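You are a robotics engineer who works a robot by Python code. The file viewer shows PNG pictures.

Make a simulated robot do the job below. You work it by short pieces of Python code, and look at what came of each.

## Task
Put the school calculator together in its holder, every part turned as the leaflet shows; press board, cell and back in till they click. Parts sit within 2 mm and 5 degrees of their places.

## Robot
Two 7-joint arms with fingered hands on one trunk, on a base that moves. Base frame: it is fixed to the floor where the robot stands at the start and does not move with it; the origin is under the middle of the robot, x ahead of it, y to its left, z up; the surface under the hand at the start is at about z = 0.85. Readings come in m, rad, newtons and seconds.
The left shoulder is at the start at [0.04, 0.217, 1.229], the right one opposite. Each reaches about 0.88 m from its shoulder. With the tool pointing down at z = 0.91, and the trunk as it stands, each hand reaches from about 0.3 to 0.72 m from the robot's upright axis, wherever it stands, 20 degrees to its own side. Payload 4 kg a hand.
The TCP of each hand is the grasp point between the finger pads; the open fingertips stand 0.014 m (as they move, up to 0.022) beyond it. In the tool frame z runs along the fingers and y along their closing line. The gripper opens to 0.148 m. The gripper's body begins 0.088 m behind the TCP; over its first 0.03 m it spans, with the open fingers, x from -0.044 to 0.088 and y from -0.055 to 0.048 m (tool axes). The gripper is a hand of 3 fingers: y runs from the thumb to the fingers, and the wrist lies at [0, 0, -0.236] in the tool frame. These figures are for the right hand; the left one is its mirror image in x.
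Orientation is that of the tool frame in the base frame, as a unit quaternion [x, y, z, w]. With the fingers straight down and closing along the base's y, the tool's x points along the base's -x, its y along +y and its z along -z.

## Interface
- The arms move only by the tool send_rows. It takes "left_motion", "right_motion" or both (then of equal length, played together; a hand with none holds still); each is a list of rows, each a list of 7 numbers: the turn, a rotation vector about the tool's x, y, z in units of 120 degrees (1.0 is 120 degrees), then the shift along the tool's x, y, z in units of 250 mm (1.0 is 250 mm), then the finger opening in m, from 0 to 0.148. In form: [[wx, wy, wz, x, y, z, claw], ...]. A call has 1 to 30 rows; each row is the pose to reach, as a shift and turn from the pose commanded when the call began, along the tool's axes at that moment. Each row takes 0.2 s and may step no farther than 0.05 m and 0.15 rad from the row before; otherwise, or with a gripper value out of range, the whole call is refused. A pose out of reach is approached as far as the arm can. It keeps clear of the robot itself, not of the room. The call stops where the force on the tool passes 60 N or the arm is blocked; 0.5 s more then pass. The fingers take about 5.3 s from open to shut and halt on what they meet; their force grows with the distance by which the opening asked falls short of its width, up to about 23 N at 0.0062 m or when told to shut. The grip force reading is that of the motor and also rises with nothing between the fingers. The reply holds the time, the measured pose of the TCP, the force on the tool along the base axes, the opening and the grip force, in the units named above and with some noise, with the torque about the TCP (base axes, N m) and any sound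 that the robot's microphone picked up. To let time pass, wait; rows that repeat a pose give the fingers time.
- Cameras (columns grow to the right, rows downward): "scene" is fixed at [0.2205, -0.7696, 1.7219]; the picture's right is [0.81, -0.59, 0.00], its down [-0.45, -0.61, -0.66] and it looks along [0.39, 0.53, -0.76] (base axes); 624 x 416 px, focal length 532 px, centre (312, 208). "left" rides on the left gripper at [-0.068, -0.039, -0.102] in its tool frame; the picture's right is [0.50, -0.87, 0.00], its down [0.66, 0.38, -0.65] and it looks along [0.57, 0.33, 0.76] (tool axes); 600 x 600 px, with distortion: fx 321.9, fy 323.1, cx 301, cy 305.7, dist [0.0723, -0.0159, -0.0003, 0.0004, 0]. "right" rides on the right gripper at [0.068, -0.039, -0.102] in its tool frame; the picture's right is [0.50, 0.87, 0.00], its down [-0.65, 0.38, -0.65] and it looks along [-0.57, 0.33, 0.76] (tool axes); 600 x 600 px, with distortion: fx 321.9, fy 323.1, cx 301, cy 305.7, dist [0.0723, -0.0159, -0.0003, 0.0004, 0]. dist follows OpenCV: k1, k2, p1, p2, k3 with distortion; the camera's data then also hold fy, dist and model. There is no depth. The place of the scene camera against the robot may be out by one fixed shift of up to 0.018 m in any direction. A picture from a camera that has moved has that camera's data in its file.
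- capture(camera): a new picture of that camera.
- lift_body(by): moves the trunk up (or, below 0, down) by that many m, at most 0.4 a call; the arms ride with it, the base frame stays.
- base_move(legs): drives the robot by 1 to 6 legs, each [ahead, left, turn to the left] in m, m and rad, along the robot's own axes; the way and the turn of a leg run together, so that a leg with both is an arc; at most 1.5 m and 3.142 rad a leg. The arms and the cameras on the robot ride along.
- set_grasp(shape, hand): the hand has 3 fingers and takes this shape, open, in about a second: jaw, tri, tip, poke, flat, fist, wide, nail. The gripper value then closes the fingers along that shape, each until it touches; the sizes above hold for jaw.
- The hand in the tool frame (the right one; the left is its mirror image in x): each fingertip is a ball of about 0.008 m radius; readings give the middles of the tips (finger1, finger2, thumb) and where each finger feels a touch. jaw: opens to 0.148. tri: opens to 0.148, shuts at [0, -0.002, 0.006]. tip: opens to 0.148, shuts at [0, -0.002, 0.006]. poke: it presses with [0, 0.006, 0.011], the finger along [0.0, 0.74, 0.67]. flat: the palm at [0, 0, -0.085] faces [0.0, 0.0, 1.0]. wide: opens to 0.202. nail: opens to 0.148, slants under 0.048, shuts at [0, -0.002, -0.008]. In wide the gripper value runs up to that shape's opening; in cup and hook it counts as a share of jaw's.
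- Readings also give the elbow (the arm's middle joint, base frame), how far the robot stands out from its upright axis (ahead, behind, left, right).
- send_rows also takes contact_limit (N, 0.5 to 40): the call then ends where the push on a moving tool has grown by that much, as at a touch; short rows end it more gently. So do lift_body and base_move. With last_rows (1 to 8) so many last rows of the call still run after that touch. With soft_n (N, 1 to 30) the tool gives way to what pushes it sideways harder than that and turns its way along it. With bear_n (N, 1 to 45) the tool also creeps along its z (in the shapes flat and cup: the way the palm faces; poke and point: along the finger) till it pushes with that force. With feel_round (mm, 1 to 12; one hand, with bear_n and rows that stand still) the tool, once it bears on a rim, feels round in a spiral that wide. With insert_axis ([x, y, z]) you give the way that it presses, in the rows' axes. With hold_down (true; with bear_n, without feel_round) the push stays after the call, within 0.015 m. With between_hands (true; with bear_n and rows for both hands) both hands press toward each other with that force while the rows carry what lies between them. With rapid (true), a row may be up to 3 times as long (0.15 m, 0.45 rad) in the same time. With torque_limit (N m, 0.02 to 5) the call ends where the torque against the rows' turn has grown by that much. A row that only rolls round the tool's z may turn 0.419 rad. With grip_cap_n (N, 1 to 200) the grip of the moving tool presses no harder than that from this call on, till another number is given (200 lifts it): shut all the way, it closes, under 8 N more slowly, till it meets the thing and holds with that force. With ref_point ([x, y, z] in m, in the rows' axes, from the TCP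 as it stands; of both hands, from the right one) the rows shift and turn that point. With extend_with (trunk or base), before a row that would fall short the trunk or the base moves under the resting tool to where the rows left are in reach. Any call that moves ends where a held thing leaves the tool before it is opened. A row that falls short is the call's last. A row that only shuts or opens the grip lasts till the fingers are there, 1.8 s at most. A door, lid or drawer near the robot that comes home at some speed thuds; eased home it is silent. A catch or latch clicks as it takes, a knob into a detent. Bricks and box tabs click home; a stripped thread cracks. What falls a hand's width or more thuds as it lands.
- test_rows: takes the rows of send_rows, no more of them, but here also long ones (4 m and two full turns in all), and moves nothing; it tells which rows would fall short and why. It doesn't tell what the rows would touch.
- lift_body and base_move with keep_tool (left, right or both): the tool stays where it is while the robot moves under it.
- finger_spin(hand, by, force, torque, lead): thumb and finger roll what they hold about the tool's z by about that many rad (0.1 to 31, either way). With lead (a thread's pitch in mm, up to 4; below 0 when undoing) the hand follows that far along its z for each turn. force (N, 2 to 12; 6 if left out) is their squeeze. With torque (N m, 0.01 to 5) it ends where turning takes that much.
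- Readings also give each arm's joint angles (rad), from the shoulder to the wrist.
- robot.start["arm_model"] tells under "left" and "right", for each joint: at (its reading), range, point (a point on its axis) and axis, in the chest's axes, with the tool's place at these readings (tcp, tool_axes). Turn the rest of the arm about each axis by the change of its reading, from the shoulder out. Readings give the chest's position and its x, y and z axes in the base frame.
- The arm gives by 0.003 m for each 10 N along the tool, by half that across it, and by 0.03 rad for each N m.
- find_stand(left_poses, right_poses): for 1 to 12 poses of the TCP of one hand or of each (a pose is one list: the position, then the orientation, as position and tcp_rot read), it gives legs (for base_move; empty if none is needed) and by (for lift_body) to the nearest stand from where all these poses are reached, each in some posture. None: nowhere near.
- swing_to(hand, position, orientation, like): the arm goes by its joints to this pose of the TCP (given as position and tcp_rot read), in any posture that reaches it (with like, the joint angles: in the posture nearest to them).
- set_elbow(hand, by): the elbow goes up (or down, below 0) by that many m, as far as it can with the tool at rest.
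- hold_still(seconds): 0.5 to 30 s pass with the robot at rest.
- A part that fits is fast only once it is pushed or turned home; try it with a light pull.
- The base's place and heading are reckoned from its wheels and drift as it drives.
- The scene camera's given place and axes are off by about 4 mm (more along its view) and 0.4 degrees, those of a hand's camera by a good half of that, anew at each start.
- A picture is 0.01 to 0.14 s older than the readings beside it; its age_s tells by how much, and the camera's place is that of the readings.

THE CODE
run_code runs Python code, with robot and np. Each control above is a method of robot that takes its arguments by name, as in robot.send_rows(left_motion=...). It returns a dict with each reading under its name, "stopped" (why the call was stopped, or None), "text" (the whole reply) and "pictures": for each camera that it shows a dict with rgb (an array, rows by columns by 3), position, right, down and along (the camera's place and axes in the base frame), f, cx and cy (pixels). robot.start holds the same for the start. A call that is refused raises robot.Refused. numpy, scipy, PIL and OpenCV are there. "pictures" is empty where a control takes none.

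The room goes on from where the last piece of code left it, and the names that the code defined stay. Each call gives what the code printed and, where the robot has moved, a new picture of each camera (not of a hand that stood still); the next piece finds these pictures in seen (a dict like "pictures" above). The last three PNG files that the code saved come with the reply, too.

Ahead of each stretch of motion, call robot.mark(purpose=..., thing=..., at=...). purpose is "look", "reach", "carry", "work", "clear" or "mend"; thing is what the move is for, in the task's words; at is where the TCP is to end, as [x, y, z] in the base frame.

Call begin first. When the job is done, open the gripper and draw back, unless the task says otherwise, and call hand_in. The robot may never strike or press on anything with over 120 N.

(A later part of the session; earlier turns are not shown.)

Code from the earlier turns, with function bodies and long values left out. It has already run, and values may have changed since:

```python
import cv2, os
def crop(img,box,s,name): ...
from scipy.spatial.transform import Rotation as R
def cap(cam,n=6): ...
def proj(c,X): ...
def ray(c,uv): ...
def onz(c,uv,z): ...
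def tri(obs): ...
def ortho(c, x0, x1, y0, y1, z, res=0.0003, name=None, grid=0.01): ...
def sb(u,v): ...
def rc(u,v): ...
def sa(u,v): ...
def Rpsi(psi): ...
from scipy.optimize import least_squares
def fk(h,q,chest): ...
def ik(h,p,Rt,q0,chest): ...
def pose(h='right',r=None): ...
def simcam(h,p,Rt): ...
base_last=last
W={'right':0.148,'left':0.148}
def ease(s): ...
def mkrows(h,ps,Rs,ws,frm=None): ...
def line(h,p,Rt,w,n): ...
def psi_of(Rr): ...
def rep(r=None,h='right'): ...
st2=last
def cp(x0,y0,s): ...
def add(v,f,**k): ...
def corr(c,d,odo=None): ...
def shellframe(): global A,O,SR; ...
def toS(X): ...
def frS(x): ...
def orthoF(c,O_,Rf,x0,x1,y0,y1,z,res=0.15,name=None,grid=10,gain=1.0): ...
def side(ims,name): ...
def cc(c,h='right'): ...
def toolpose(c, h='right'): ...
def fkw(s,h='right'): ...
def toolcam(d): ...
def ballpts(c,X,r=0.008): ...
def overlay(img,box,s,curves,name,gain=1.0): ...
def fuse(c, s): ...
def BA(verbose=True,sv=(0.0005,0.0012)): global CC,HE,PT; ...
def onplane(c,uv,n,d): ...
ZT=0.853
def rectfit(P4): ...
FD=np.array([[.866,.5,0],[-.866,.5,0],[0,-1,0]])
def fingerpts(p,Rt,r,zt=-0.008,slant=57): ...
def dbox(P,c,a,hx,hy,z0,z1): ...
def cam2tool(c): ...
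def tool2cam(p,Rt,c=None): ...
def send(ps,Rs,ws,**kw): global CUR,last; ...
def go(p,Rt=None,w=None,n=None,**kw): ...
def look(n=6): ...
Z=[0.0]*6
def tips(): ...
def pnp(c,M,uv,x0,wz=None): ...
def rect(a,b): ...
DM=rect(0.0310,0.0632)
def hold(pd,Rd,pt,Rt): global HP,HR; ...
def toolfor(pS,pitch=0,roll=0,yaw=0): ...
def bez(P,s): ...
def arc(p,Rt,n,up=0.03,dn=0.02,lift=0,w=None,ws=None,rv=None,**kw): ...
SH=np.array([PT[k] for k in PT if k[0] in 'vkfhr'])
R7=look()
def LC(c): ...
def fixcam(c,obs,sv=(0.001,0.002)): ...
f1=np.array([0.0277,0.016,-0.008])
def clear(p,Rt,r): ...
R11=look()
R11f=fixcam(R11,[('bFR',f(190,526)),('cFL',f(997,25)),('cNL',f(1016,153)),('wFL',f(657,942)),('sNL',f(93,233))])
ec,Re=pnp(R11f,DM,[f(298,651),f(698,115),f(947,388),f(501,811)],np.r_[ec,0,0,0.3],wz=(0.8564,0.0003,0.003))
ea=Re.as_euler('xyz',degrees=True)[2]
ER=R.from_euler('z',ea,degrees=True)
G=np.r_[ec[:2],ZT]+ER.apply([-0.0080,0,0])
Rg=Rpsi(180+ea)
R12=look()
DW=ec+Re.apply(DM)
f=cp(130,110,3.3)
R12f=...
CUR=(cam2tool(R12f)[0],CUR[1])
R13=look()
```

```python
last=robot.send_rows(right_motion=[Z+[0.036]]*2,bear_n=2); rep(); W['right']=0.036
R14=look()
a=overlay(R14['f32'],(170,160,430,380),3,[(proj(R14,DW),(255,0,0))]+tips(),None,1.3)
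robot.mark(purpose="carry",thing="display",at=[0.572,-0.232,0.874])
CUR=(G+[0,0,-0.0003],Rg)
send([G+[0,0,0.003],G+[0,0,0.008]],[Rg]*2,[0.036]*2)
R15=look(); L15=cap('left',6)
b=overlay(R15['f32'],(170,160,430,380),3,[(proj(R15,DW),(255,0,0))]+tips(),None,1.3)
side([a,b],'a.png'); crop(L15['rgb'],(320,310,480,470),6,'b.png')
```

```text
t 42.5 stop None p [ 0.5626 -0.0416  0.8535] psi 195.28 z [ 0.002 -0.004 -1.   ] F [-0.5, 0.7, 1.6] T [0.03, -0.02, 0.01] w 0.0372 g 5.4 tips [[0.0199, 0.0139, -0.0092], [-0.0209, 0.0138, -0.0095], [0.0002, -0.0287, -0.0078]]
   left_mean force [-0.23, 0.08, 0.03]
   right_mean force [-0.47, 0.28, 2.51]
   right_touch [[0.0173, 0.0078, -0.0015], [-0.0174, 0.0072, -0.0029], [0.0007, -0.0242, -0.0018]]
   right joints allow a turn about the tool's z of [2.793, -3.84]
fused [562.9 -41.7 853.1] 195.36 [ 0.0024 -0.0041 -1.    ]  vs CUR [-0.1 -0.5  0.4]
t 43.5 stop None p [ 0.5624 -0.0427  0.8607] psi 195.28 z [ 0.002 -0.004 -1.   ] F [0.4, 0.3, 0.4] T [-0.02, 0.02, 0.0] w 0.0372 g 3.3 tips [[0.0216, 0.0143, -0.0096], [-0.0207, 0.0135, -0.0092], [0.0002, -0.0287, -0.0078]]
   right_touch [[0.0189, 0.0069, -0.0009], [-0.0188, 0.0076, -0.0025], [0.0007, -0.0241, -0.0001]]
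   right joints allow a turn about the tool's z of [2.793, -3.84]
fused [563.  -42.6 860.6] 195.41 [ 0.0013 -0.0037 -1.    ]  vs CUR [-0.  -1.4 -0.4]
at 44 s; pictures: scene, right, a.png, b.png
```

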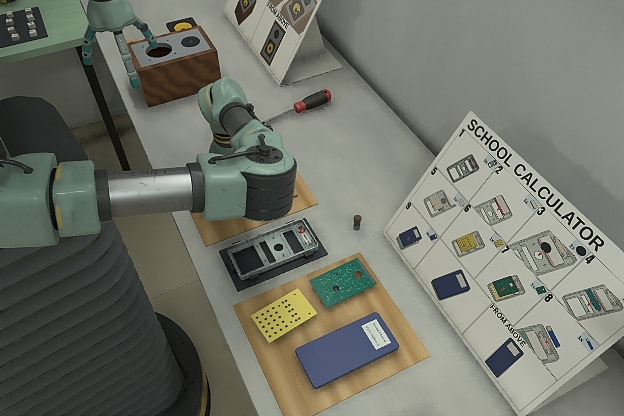

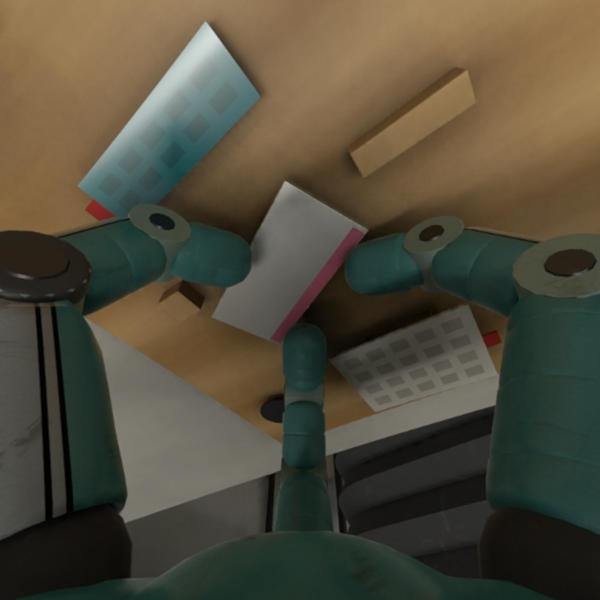

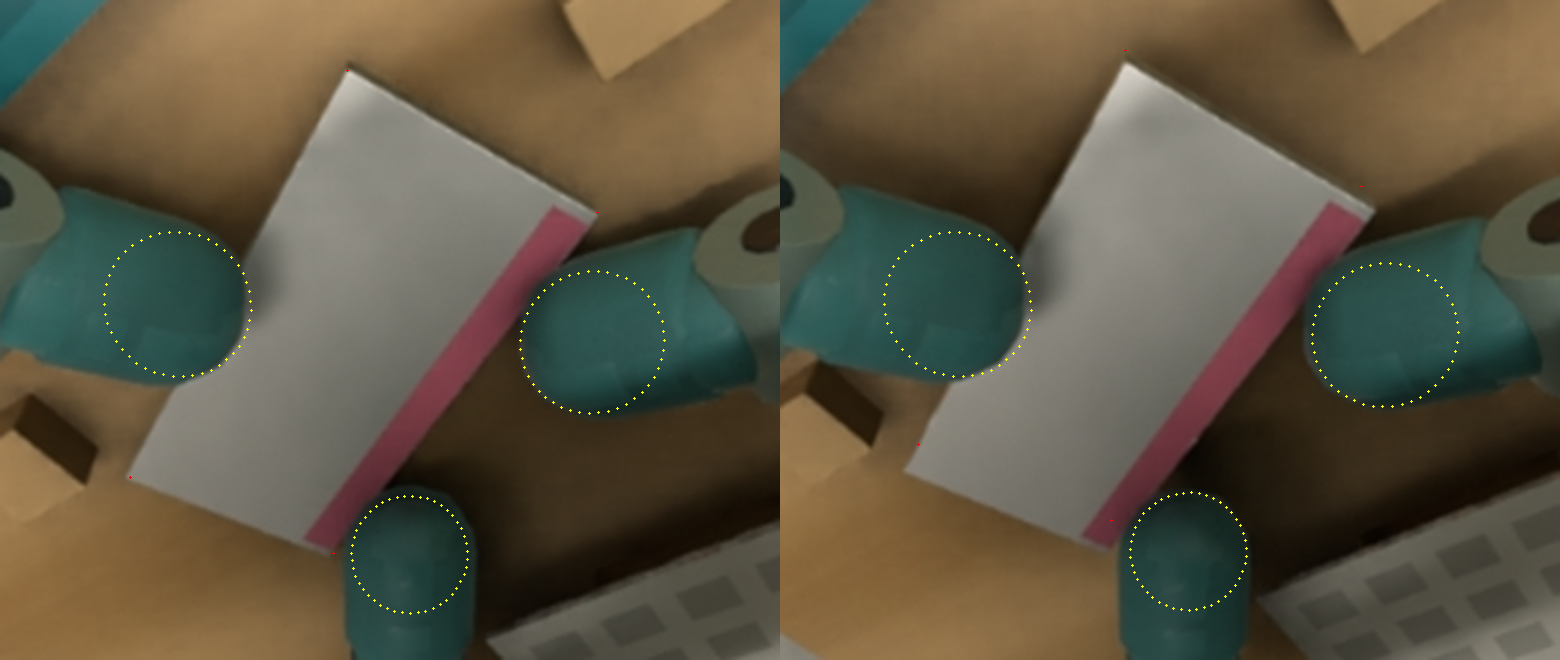

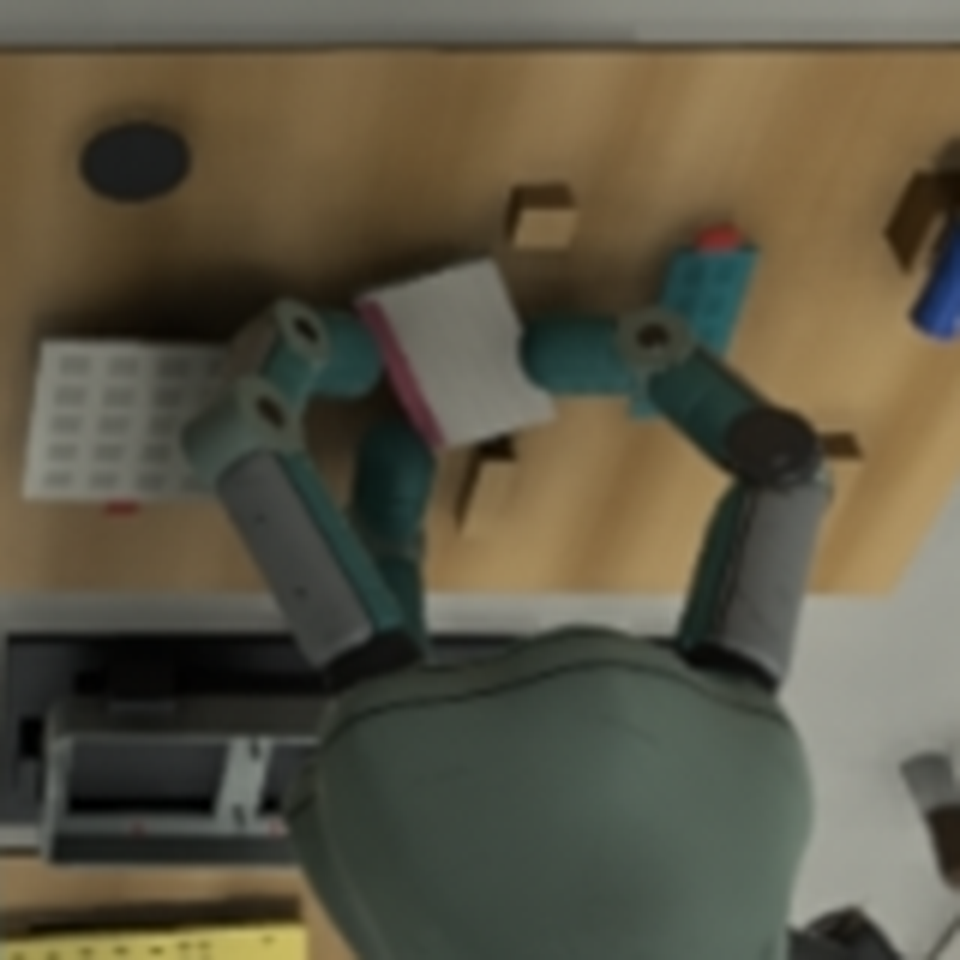

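```python
f=cp(170,160,3)
TC=toolcam(HE['right'])
pt,Rt=cam2tool(R15)
pd,Rd=pnp(R15,DM,[f(903-780,470),f(1126-780,62),f(1375-780,211),f(1108-780,551)],np.r_[ec,0,0,0.3])
hold(pd,Rd,pt,Rt)
OB={'far':((70.3,0),1,39.2,-2,13),'near':((-95,0),1,39.2,-2,13),'left':((-12,38.1),83.5,1.1,-2,13),'right':((-12,-38.1),83.5,1.1,-2,13),
    'pinFL':((0,23.8),1.3,1.3,0,7),'pinFR':((0,-23.8),1.3,1.3,0,7),'pinNL':((-36.6,20),1.3,1.3,0,7),'pinNR':((-36.6,-20),1.3,1.3,0,7),
    'conL':((59.6,23.5),4.5,.5,0,11),'conR':((59.6,-23.5),4.5,.5,0,11)}
def shellclear(p,Rt,r,zt=-0.008,slant=67,rad=9,show=4):
    F=[toS(q) for q in fingerpts(p,Rt,r,zt,slant)]; P_=np.vstack(F)
    d={k:round(float(dbox(P_,np.array(c),0,hx,hy,z0,z1)-rad),1) for k,(c,hx,hy,z0,z1) in OB.items()}
    return sorted(d.items(),key=lambda x:x[1])[:show],[q[0].round(1).tolist() for q in F]
for h in (8,10,12):
    for r in (0.027,0.032):
        print(h,r,shellclear(*toolfor([32.4,0,3.3+h]),r))
p,Rt=toolfor([32.4,0,3.3+17]); print(p,psi_of(Rt),Rt.apply([0,0,1]))
robot.mark(purpose="carry",thing="display",at=[float(x) for x in toolfor([32.4,0,13])[0]])
arc(p,Rt,16,up=0.022,dn=0.016,lift=1)
R16=look()
overlay(R16['f32'],(80,80,520,440),2.8,[(proj(R16,SH),(255,0,0))]+tips(),'a.png',1.5)
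```

```text
pos [571.8 -40.1 864.1] eul [-0.2  1.  15. ] rms 0.26 sd [0.2 0.2 0.4] [0.4 0.5 0.1]
in hand [-0.  -9.1 -3.5]
8 0.027 ([('right', -1.0), ('left', -0.8), ('far', 1.6), ('pinFL', 2.7)], [[9.9, -23.6, 15.4], [9.5, 23.2, 15.4], [50.2, 0.1, 16.1]])
8 0.032 ([('right', -2.9), ('left', -2.8), ('far', -0.3), ('pinFL', 1.3)], [[7.4, -27.9, 15.4], [7.0, 27.5, 15.3], [55.2, 0.1, 16.2]])
10 0.027 ([('right', 0.8), ('left', 0.9), ('far', 3.5), ('pinFL', 4.2)], [[9.9, -23.6, 17.4], [9.5, 23.2, 17.4], [50.2, 0.1, 18.1]])
10 0.032 ([('right', -1.1), ('left', -1.0), ('far', 1.5), ('pinFL', 3.0)], [[7.4, -27.9, 17.4], [7.0, 27.5, 17.3], [55.2, 0.1, 18.2]])
12 0.027 ([('right', 2.6), ('left', 2.8), ('far', 5.3), ('pinFL', 5.8)], [[9.9, -23.6, 19.4], [9.5, 23.2, 19.4], [50.2, 0.1, 20.1]])
12 0.032 ([('right', 0.7), ('left', 0.8), ('far', 3.3), ('pinFL', 4.8)], [[7.4, -27.9, 19.4], [7.0, 27.5, 19.3], [55.2, 0.1, 20.2]])
[ 0.5700935  -0.23081964  0.88170271] 170.57640027362564 [ 0.01726269 -0.00427079 -0.99984187]
t 48.1 stop None p [ 0.5682 -0.23    0.8801] psi 170.67 z [ 0.017 -0.001 -1.   ] F [0.1, 0.3, -0.1] T [0.02, 0.01, -0.02] w 0.0371 g 3.5 tips [[0.0208, 0.013, -0.0091], [-0.0207, 0.0135, -0.0092], [0.0002, -0.0287, -0.0078]]
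   right_touch [[0.0191, 0.0068, -0.0023], [-0.0199, 0.0063, -0.002], [0.0001, -0.0237, 0.0]]
   right joints allow a turn about the tool's z of [2.793, -3.84]
fused [ 569.4 -230.4  880.1] 170.61 [ 0.0169  0.     -0.9999]  vs CUR [-0.7  0.4 -1.6]
at 48 s; pictures: scene, right, a.png
```

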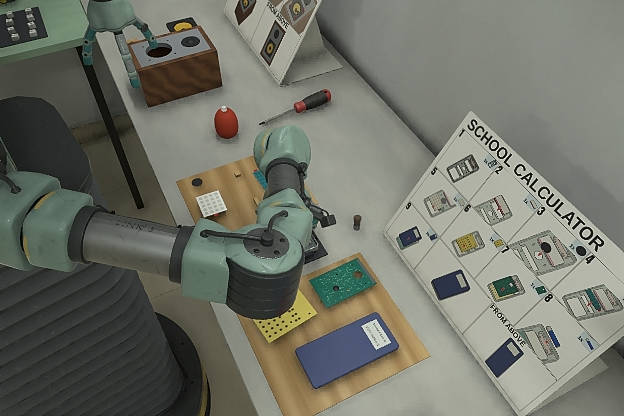

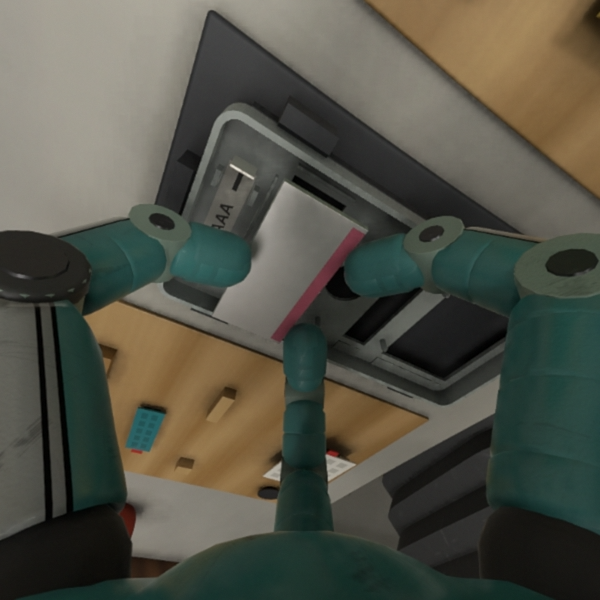

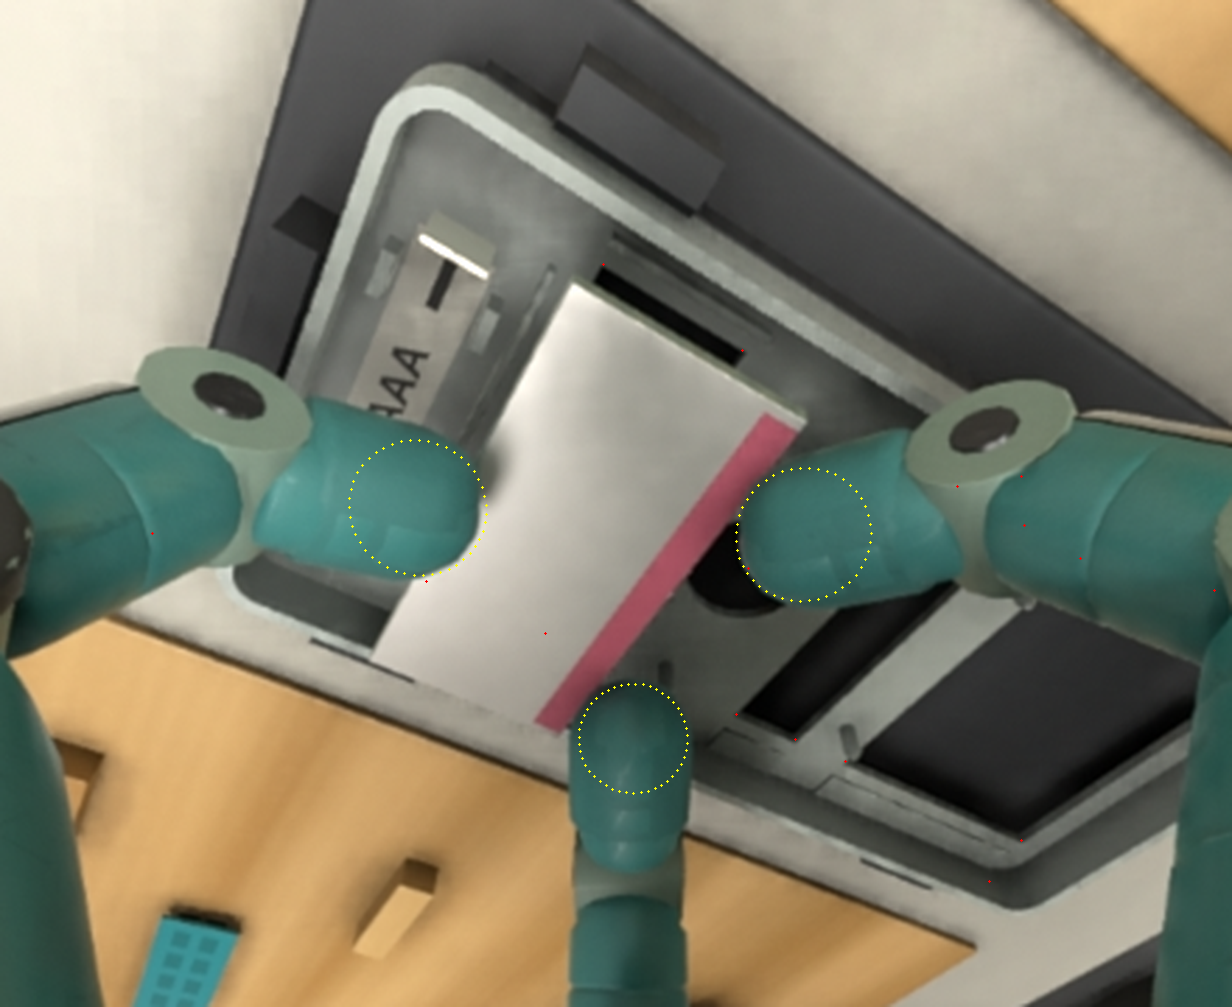

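```python
f=cp(80,80,2.8)
obs16=[('vFR',f(603,266)),('vNR',f(744,351)),('fFL',f(739,714)),('fNL',f(796,741)),('kFL',f(852,768)),('kNL',f(1021,843)),('tNR',f(977,946)),('hFR',(210.5,11.5))]
print(proj(R16,PT['hFR']))
R16f=fixcam(R16,obs16[:-1])
pd,Rd=pnp(R16f,DM,[f(367,663),f(574,282),f(807,422),f(558,738)],np.r_[frS([32,0,20]),0,0,-0.17])
print(toS(pd),(SR.inv()*Rd).as_euler('xyz',degrees=True))
pt,Rt=cam2tool(R16f); hold(pd,Rd,pt,Rt)
overlay(R16['f32'],(190,0,390,260),4.6,[(proj(R16f,SH),(255,0,0)),(proj(R16f,pd+Rd.apply(DM)),(0,0,255))],'a.png',1.5)
overlay(R16['f32'],(190,250,470,420),4.6,[(proj(R16f,SH),(255,0,0)),(proj(R16f,pd+Rd.apply(DM)),(0,0,255))],'b.png',1.7)
```

```text
[[206.46566052   7.45535993]]
fix [ 0.2  0.1 -0.5] res [[0.4, -0.0], [0.1, 0.3], [-0.4, 0.6], [0.4, 0.0], [-1.8, -1.8], [0.9, -0.4], [0.2, 1.3]]
pos [ 578.6 -231.8  883.3] eul [ 0.1  0.3 -9.8] rms 0.27 sd [0.1 0.2 0.4] [0.4 0.5 0.1]
[31.82807188  0.39447481 18.24271815] [0.07249258 0.25279511 0.0740704 ]
in hand [-0.1 -9.2 -3.6]
at 48 s; pictures: a.png, b.png
```

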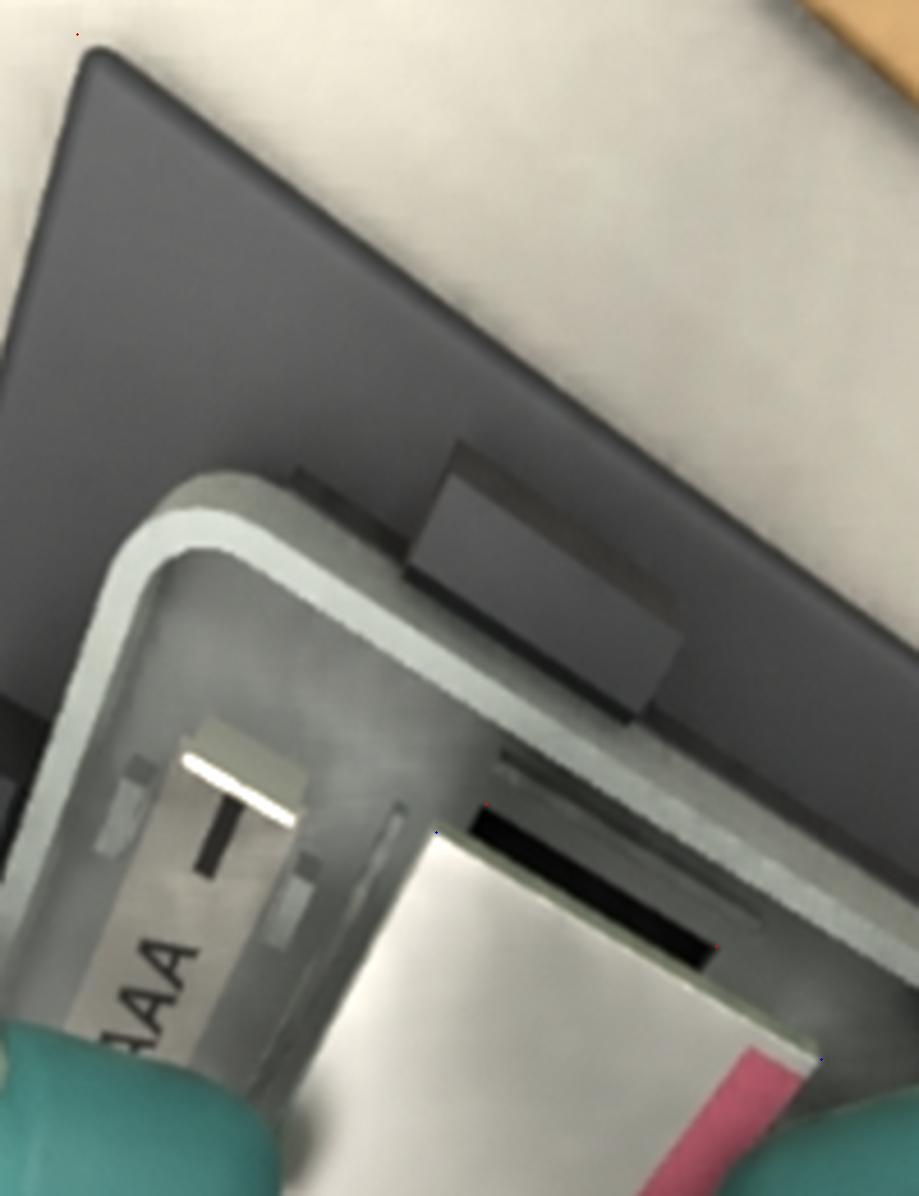

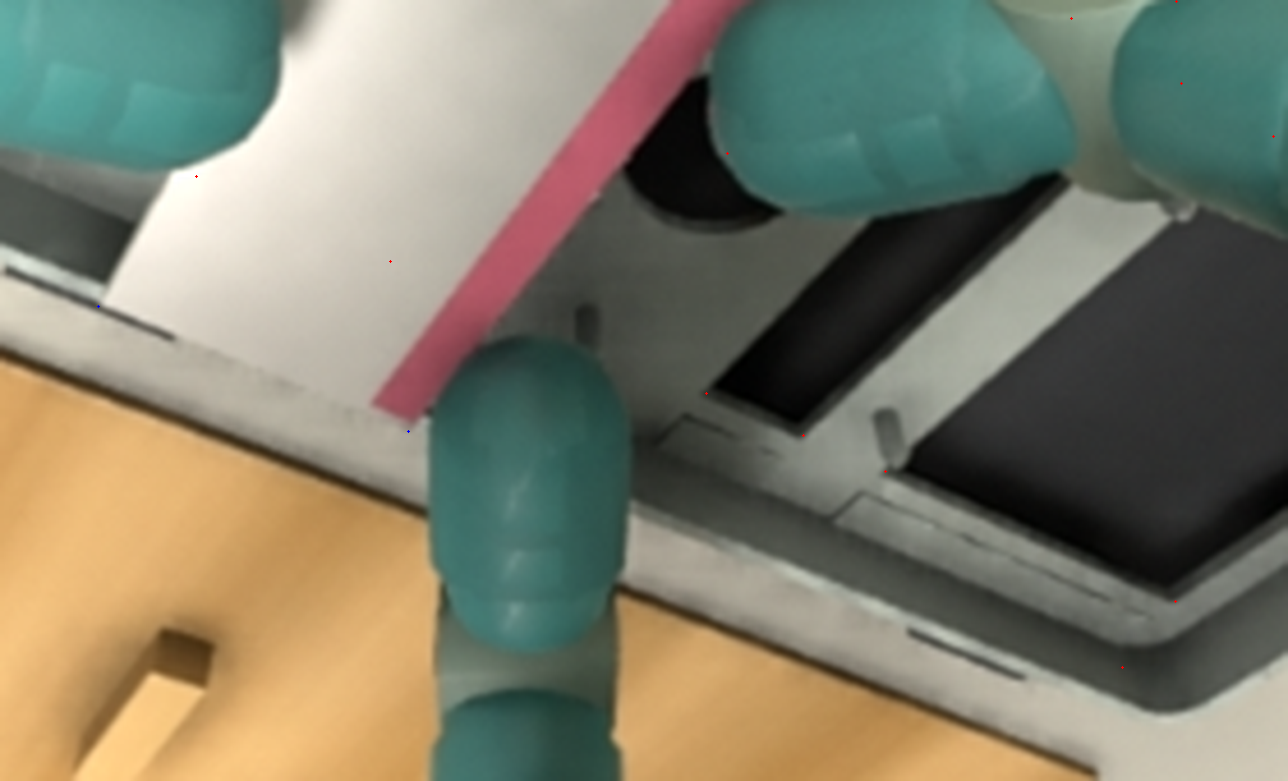

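```python
CUR=(pt,Rt)
p=pt+frS([32.4,0,11.3])-pd
send([pt+(p-pt)*s for s in(.4,.7,.88,1)],[Rt]*4,[0.036]*4,contact_limit=1.5)
R17=look()
overlay(R17['f32'],(160,140,480,420),3.8,[(proj(R17,SH),(255,0,0))],'a.png',1.6)
```

```text
t 49.2 stop None p [ 0.5694 -0.2309  0.8744] psi 170.67 z [ 0.017 -0.001 -1.   ] F [-0.2, -1.0, 0.2] T [0.01, 0.0, 0.0] w 0.0371 g 3.0 tips [[0.0208, 0.013, -0.0091], [-0.0207, 0.0135, -0.0092], [0.0002, -0.0287, -0.0078]]
   right_touch [[0.0187, 0.0065, -0.0028], [-0.019, 0.0069, -0.0026], [-0.0005, -0.0244, 0.0005]]
   right joints allow a turn about the tool's z of [2.793, -3.84]
fused [ 569.3 -230.9  874.5] 170.62 [ 1.630e-02 -2.000e-04 -9.999e-01]  vs CUR [-0.7 -0.   1.9]
at 49 s; pictures: scene, right, a.png
```

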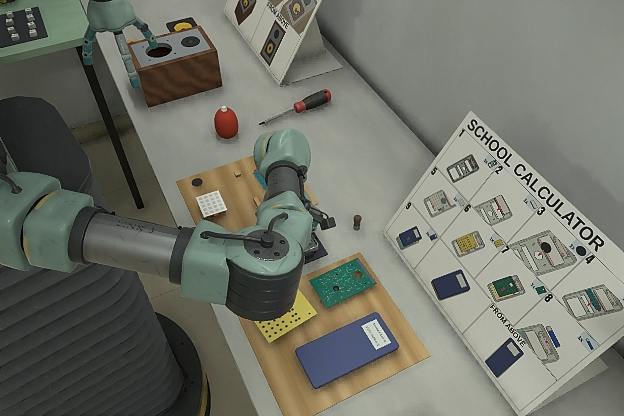

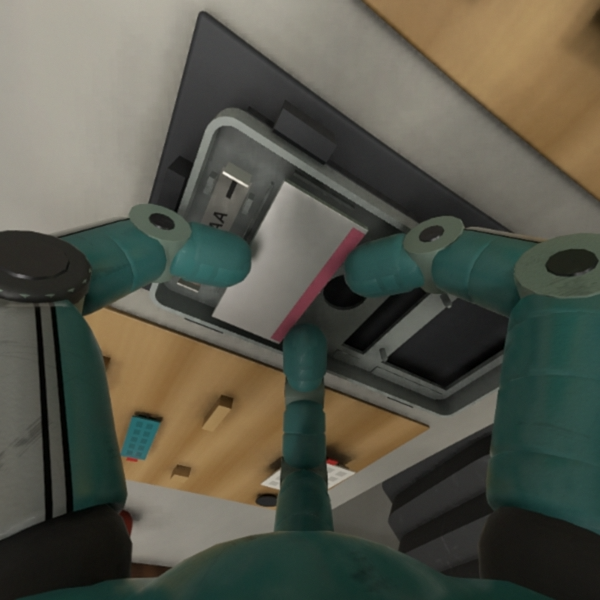

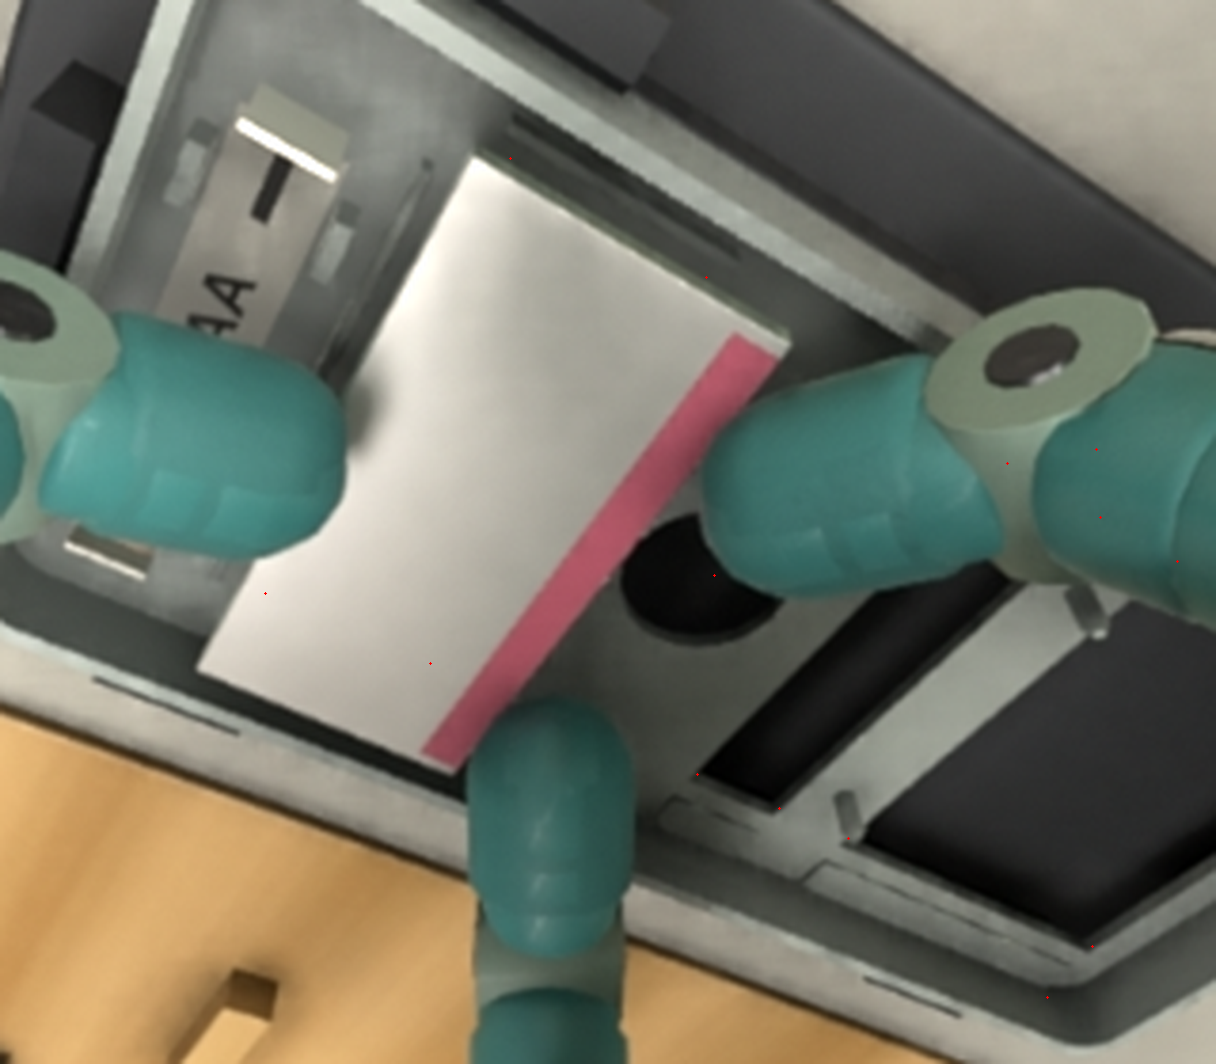

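```python
from scipy.ndimage import map_coordinates, gaussian_filter
def fingermask(c,grow=1.0):
    m=np.zeros((600,600),np.uint8)
    if 'st' not in c: return m
    for t,d in zip(c['st']['right_fingertips'],FD):
        t=np.array(t); r=t@d; nail=c['st']['right_shape']=='nail' and t[2]<0
        sl=np.radians(65 if nail else np.interp(r,[0.008,0.036,0.082],[45,25,-6]))
        dip=t+0.024*(d*np.sin(sl)-np.array([0,0,np.cos(sl)])); pip=d*min(0.068,dip@d+0.014)+[0,0,-0.049]
        for a,b,rad in((t,dip,0.0115),(dip,dip,0.0145),(dip,pip,0.014),(pip,d*0.045+[0,0,-0.08],0.016)):
            for s in np.linspace(0,1,5):
                X=a+(b-a)*s
                if (X-TC['position'])@TC['along']>0.03:
                    cv2.fillConvexPoly(m,np.clip(ballpts(TC,X,rad*grow),-2000,2000).astype(np.int32),1)
    m[525:]=1
    return m
def findedges(c,X,Nn,pol,mask,rng=3.0,thr=2.0,chan=None):
    img=c['f32']@(np.array(chan) if chan is not None else np.ones(3)/3)
    uv=proj(c,X[:,0]); tg=proj(c,X[:,0]+X[:,1]*1e-4)-uv; tg/=np.linalg.norm(tg,axis=1)[:,None]
    n=np.stack([-tg[:,1],tg[:,0]],1); n*=np.sign(((proj(c,X[:,0]+Nn*1e-4)-uv)*n).sum(1))[:,None]
    t=np.arange(-rng-1,rng+1.01,0.25); out=[]
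    for i in range(len(uv)):
        u,v=uv[i]
        if not(6<u<img.shape[1]-6 and 6<v<img.shape[0]-6) or (X[i,0]-c['position'])@c['along']<0.02 or (mask is not None and mask[int(v),int(u)]): continue
        pr=np.mean([map_coordinates(img,[v+t*n[i,1]+k*tg[i,1],u+t*n[i,0]+k*tg[i,0]],order=1) for k in(-2,-1,0,1,2)],0)
        g=np.gradient(gaussian_filter(pr,2,mode='nearest'))*4; g=np.abs(g) if pol[i]==0 else g*pol[i]
        j=4+np.argmax(g[4:-4])
        if g[j]<thr or g[j]<g[j-1] or g[j]<g[j+1]: continue
        dj=0.5*(g[j-1]-g[j+1])/(g[j-1]-2*g[j]+g[j+1]-1e-9)
        out.append((i,uv[i]+n[i]*(t[j]+dj*.25),n[i]))
    if not out: return np.zeros(0,int),np.zeros((0,2)),np.zeros((0,2))
    return np.array([o[0] for o in out]),np.array([o[1] for o in out]),np.array([o[2] for o in out])
def rectedges(x0,x1,y0,y1,z,pol,inset=1.5,nx=12,ny=12):
    # rows: point(mm), tangent, inward normal, polarity (+1: inside brighter)
    E=[]
    for x in np.linspace(x0+inset,x1-inset,nx): E+=[[x,y0,z,1,0,0,0,1,0,pol],[x,y1,z,1,0,0,0,-1,0,pol]]
    for y in np.linspace(y0+inset,y1-inset,ny): E+=[[x0,y,z,0,1,0,1,0,0,pol],[x1,y,z,0,1,0,-1,0,0,pol]]
    return np.array(E,float)
def circedges(x,y,z,r,pol,n=24):
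    return np.array([[x+r*np.cos(a),y+r*np.sin(a),z,-np.sin(a),np.cos(a),0,-np.cos(a),-np.sin(a),0,pol] for a in np.arange(n)*2*np.pi/n])
SP=dict(h=13.0,x0=-95.5,x1=71.0,w=39.0,t=2.1,k0=-87.5,k1=-42.3,kw=27.65,f0=-30.6,f1=-17.3,v0=21.6,v1=42.9,vw=28.7,r=9.4)
def shelledges(s):
    rim=np.vstack([rectedges(s['x0'],s['x1'],-s['w'],s['w'],s['h'],1,8,40,18),rectedges(s['x0']+s['t'],s['x1']-s['t'],-s['w']+s['t'],s['w']-s['t'],s['h'],-1,6,40,18)])
    win=np.vstack([rectedges(s['k0'],s['k1'],-s['kw'],s['kw'],0,-1,2,12,14),rectedges(s['f0'],s['f1'],-s['kw'],s['kw'],0,-1,2,4,14),rectedges(s['v0'],s['v1'],-s['vw'],s['vw'],0,-1,2,6,14),circedges(0,0,0,s['r'],-1)])
    return np.vstack([rim,win])
def visible(E,c):
    cs=toS(c['position']); P_=E[:,:3]; ok=np.ones(len(E),bool); fl=P_[:,2]<5
    q=P_+(cs-P_)*((13.5-P_[:,2])/(cs[2]-P_[:,2]))[:,None]
    ok&=~fl|((np.abs(q[:,1])<35.5)&(q[:,0]>-92)&(q[:,0]<67.5))
    ok&=~fl|(((cs-P_)*E[:,6:9]).sum(1)<0.1*cs[2])
    return ok
def polymask(c,polys,m=None,grow=5):
    m=fingermask(c) if m is None else m.copy()
    for Pw in polys:
        k=np.zeros_like(m); cv2.fillConvexPoly(k,cv2.convexHull(proj(c,Pw).astype(np.int32)),1); m|=cv2.dilate(k,np.ones((2*grow+1,2*grow+1),np.uint8))
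    return m
def meas(c,E,O_,Rf,mask,ok=None,**kw):
    idx=np.arange(len(E)) if ok is None else np.where(ok)[0]; e=E[idx]
    X=np.stack([O_+Rf.apply(e[:,:3]/1000),Rf.apply(e[:,3:6])],1)
    i,uv,n=findedges(c,X,Rf.apply(e[:,6:9]),e[:,9],mask,**kw); return idx[i],uv,n
def inhand(c,M): 
    p,Rt=cam2tool(c); return p+Rt.apply(HP+HR.apply(M))
c2=dict(CC['R2']); c2['st']=st2; c1=dict(CC['R1']); c1['st']=base_last
DM3=np.vstack([DM,DM-[0,0,0.0033]])
vs=[c2,c1,R16f,R17,R7]; ms=[fingermask(c2),fingermask(c1),polymask(R16f,[inhand(R16f,DM3)]),polymask(R17,[inhand(R17,DM3)]),fingermask(R7)]
keys=list(SP); x=np.r_[[SP[k] for k in keys],np.zeros(6*len(vs))]; x0=x.copy(); nk=len(keys)
for it in range(3):
    s=dict(zip(keys,x[:nk])); E=shelledges(s); cs=[corr(c,x[nk+6*i:][:6]/1000) for i,c in enumerate(vs)]
    Ms=[meas(c,E,O,SR,m,visible(E,c),rng=(3,2,1.5)[it]) for c,m in zip(cs,ms)]
    def fun(x):
        E=shelledges(dict(zip(keys,x[:nk]))); Xw=frS(E[:,:3]); r=[]
        for i,(c,(idx,uv,n)) in enumerate(zip(vs,Ms)):
            d=x[nk+6*i:][:6]; r+=[((proj(corr(c,d/1000),Xw[idx])-uv)*n).sum(1)/0.4,d/(np.r_[[.2]*3,[.5]*3] if i<2 else np.r_[[1]*3,[2]*3])]
        return np.concatenate(r+[(x[:nk]-x0[:nk])/1.0])
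    so=least_squares(fun,x,loss='cauchy',f_scale=1.5); x=so.x
SP=dict(zip(keys,x[:nk].round(2))); print(SP); print(x[nk:].reshape(-1,6).round(1),[len(m[0]) for m in Ms],np.median(np.abs(so.fun))*.4)
def locate(c,polys=(),show=None):
    m=polymask(c,polys); E=shelledges(SP); Xw=frS(E[:,:3]); d=np.zeros(6)
    for rng in(5,3,1.5):
        q=corr(c,d/1000); idx,uv,n=meas(q,E,O,SR,m,visible(E,q),rng=rng)
        so=least_squares(lambda d:np.r_[((proj(corr(c,d/1000),Xw[idx])-uv)*n).sum(1)/0.4,d/np.r_[[1.2]*3,[1.5]*3]],d,loss='cauchy',f_scale=rng); d=so.x
    q=corr(c,d/1000); print('locate',((cam2tool(q)[0]-cam2tool(c)[0])*1000).round(1),'n',len(idx),'med %.2f'%(np.median(np.abs(so.fun))*.4),'tool in shell',toS(cam2tool(q)[0]).round(1))
    q['uv']=uv; return q
def fitpart(c,E,p,Rp,mask=None,prior=(3,3,3,3,3,5),rngs=(5,3,1.5),**kw):
    m=fingermask(c,0.9) if mask is None else mask; d=np.zeros(6)
    P_=lambda d:(p+d[:3]/1000,R.from_rotvec(np.radians(d[3:]))*Rp)
    for rng in rngs:
        idx,uv,n=meas(c,E,*P_(d),m,rng=rng,**kw)
        def fun(d):
            a,b=P_(d); return np.r_[((proj(c,a+b.apply(E[idx,:3]/1000))-uv)*n).sum(1)/0.4,d/np.array(prior)]
        so=least_squares(fun,d,loss='cauchy',f_scale=rng); d=so.x
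    a,b=P_(d); print('part',(a*1000).round(1),'in shell',toS(a).round(1),(SR.inv()*b).as_euler('xyz',degrees=True).round(1),'n',len(idx),'med %.2f'%(np.median(np.abs(so.fun))*.4))
    c['puv']=uv; return a,b
DE=rectedges(-15.5,15.5,-31.65,31.65,0,1,2,10,20)
for c in (R16,R17):
    q=locate(c,[inhand(c,DM3)]); pt,Rt=cam2tool(q); pd,Rd=fitpart(q,DE,pt+Rt.apply(HP),Rt*HR,chan=[1,0,0])
overlay(q['f32'],(130,80,520,440),3,[(q['uv'],(255,0,0)),(q['puv'],(0,0,255))],'a.png',1.6)
```

```text
{'h': np.float64(9.95), 'x0': np.float64(-95.45), 'x1': np.float64(71.44), 'w': np.float64(39.27), 't': np.float64(2.22), 'k0': np.float64(-88.08), 'k1': np.float64(-42.27), 'kw': np.float64(27.94), 'f0': np.float64(-30.92), 'f1': np.float64(-17.22), 'v0': np.float64(21.28), 'v1': np.float64(42.9), 'vw': np.float64(28.93), 'r': np.float64(9.49)}
[[ 0.   0.  -0.7  0.   0.1  0.4]
 [ 0.  -0.2  0.   0.5  0.   0.1]
 [ 0.1 -0.1 -0.6  0.9  1.3  0.3]
 [ 0.9 -0.6  0.1  0.5  0.8  1.3]
 [ 0.4 -0.2 -0.   0.1  0.1  0. ]] [314, 309, 98, 99, 7] 0.10780898184507876
locate [ 0.1 -0.5 -0.1] n 98 med 0.11 tool in shell [22.8 -0.4 14.9]
part [ 578.6 -232.6  884.1] in shell [32.  -0.4 19. ] [-0.9  1.   0.3] n 40 med 0.06
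locate [-0.7 -0.8 -0.5] n 99 med 0.11 tool in shell [22.  -1.2  8.9]
part [ 577.7 -233.2  878. ] in shell [31.2 -1.2 13. ] [-0.5  1.2  0.3] n 41 med 0.05
at 49 s; pictures: a.png
```

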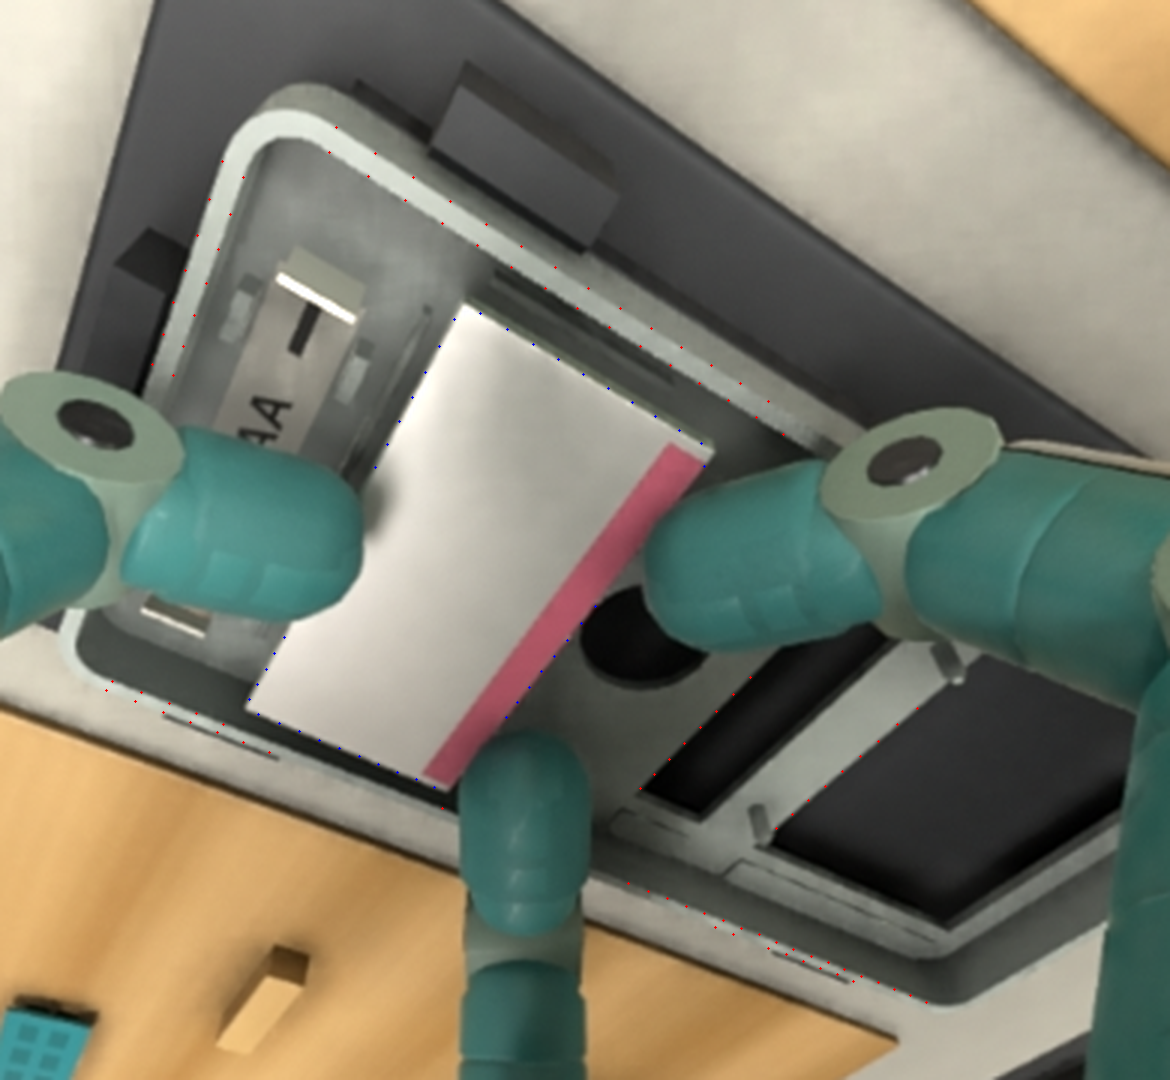

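```python
for k in('far','near','left','right'): OB[k]=OB[k][:4]+(10,)
def shift(dS,n=3,w=None,yaw=0,**kw):
    p0,Rt=CUR; d=SR.apply(np.array(dS,float)/1000)
    if w is not None: W['right']=w
    return send([p0+d*(i+1)/n for i in range(n)],[R.from_euler('z',yaw*(i+1)/n,degrees=True)*Rt for i in range(n)],[W['right']]*n,**kw)
shift([1.1,0.9,-4.2],contact_limit=1.5)
R18=look(); q=locate(R18,[inhand(R18,DM3)]); pt,Rt=cam2tool(q); pd,Rd=fitpart(q,DE,pt+Rt.apply(HP),Rt*HR,chan=[1,0,0])
```

```text
t 50.2 stop None p [ 0.5702 -0.2309  0.8711] psi 170.67 z [ 0.017 -0.001 -1.   ] F [0.4, 0.2, -0.6] T [-0.02, -0.01, 0.0] w 0.0371 g 3.3 tips [[0.0208, 0.013, -0.0091], [-0.0207, 0.0135, -0.0092], [0.0002, -0.0287, -0.0078]]
   right_touch [[0.0193, 0.0068, -0.0017], [-0.0189, 0.007, -0.0025], [-0.0003, -0.0234, 0.0001]]
   right joints allow a turn about the tool's z of [2.793, -3.84]
fused [ 570.5 -230.8  870.1] 170.62 [ 1.630e-02 -8.000e-04 -9.999e-01]  vs CUR [-0.8 -0.7  1.7]
locate [-0.4 -0.9 -0. ] n 109 med 0.13 tool in shell [23.4 -1.   5.1]
part [ 579.1 -233.1  874. ] in shell [32.6 -0.8  8.9] [-0.3  1.2  0.3] n 42 med 0.04
at 50 s; pictures: scene, right
```

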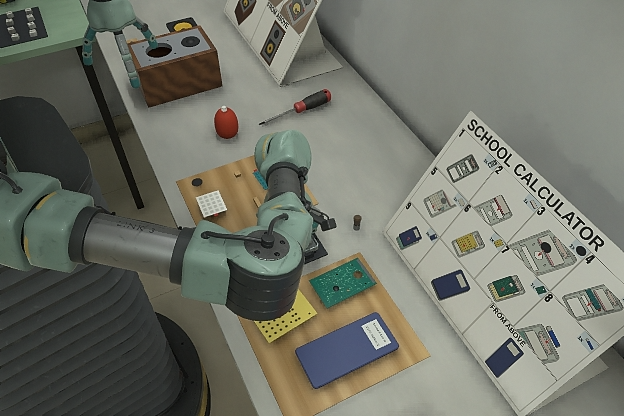

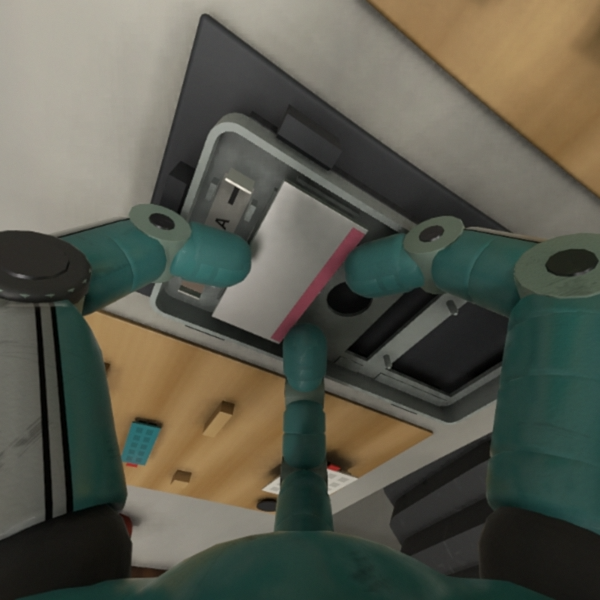

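```python
p0,Rt=CUR; p1=p0+SR.apply([-0.0003,0.0005,-0.0008])
send([p1,p1,p1,p1],[Rt]*4,[0.036,0.036,0.046,0.046]); W['right']=0.046
R19=look(); q=locate(R19,[inhand(R19,DM3),frS([32,0,3.3])+SR.apply(DM3)]); pd,Rd=fitpart(q,DE,frS([32,0,3.3]),SR,chan=[1,0,0],rngs=(8,4,1.5))
overlay(q['f32'],(160,140,440,400),4,[(q['puv'],(0,0,255)),(proj(q,frS([32.1,0,3.3])+SR.apply(DM)),(255,0,0))],'a.png',1.6)
```

```text
t 51.4 stop None p [ 0.5715 -0.2298  0.8688] psi 170.67 z [ 0.017 -0.001 -1.   ] F [-0.3, -0.6, -0.1] T [-0.01, 0.0, 0.0] w 0.0474 g 0.0 tips [[0.0257, 0.0146, -0.0076], [-0.0276, 0.0146, -0.0083], [0.0, -0.0306, -0.0084]]
   left_mean force [-0.14, 0.06, 0.13]
   right_mean force [-0.09, -0.05, 0.03]
   right_touch [[0.0367, 0.0199, -0.0047], None, None]
   right joints allow a turn about the tool's z of [2.793, -3.84]
fused [ 571.9 -229.6  868.7] 170.64 [ 1.640e-02 -7.000e-04 -9.999e-01]  vs CUR [ 0.9 -0.1  1.1]
locate [-1.3 -0.8  0.7] n 106 med 0.09 tool in shell [23.8  0.4  4.3]
part [ 578.2 -232.   867.5] in shell [31.5  0.1  2.4] [ 0.2 -0.3  0. ] n 49 med 0.05
at 51 s; pictures: scene, right, a.png
```

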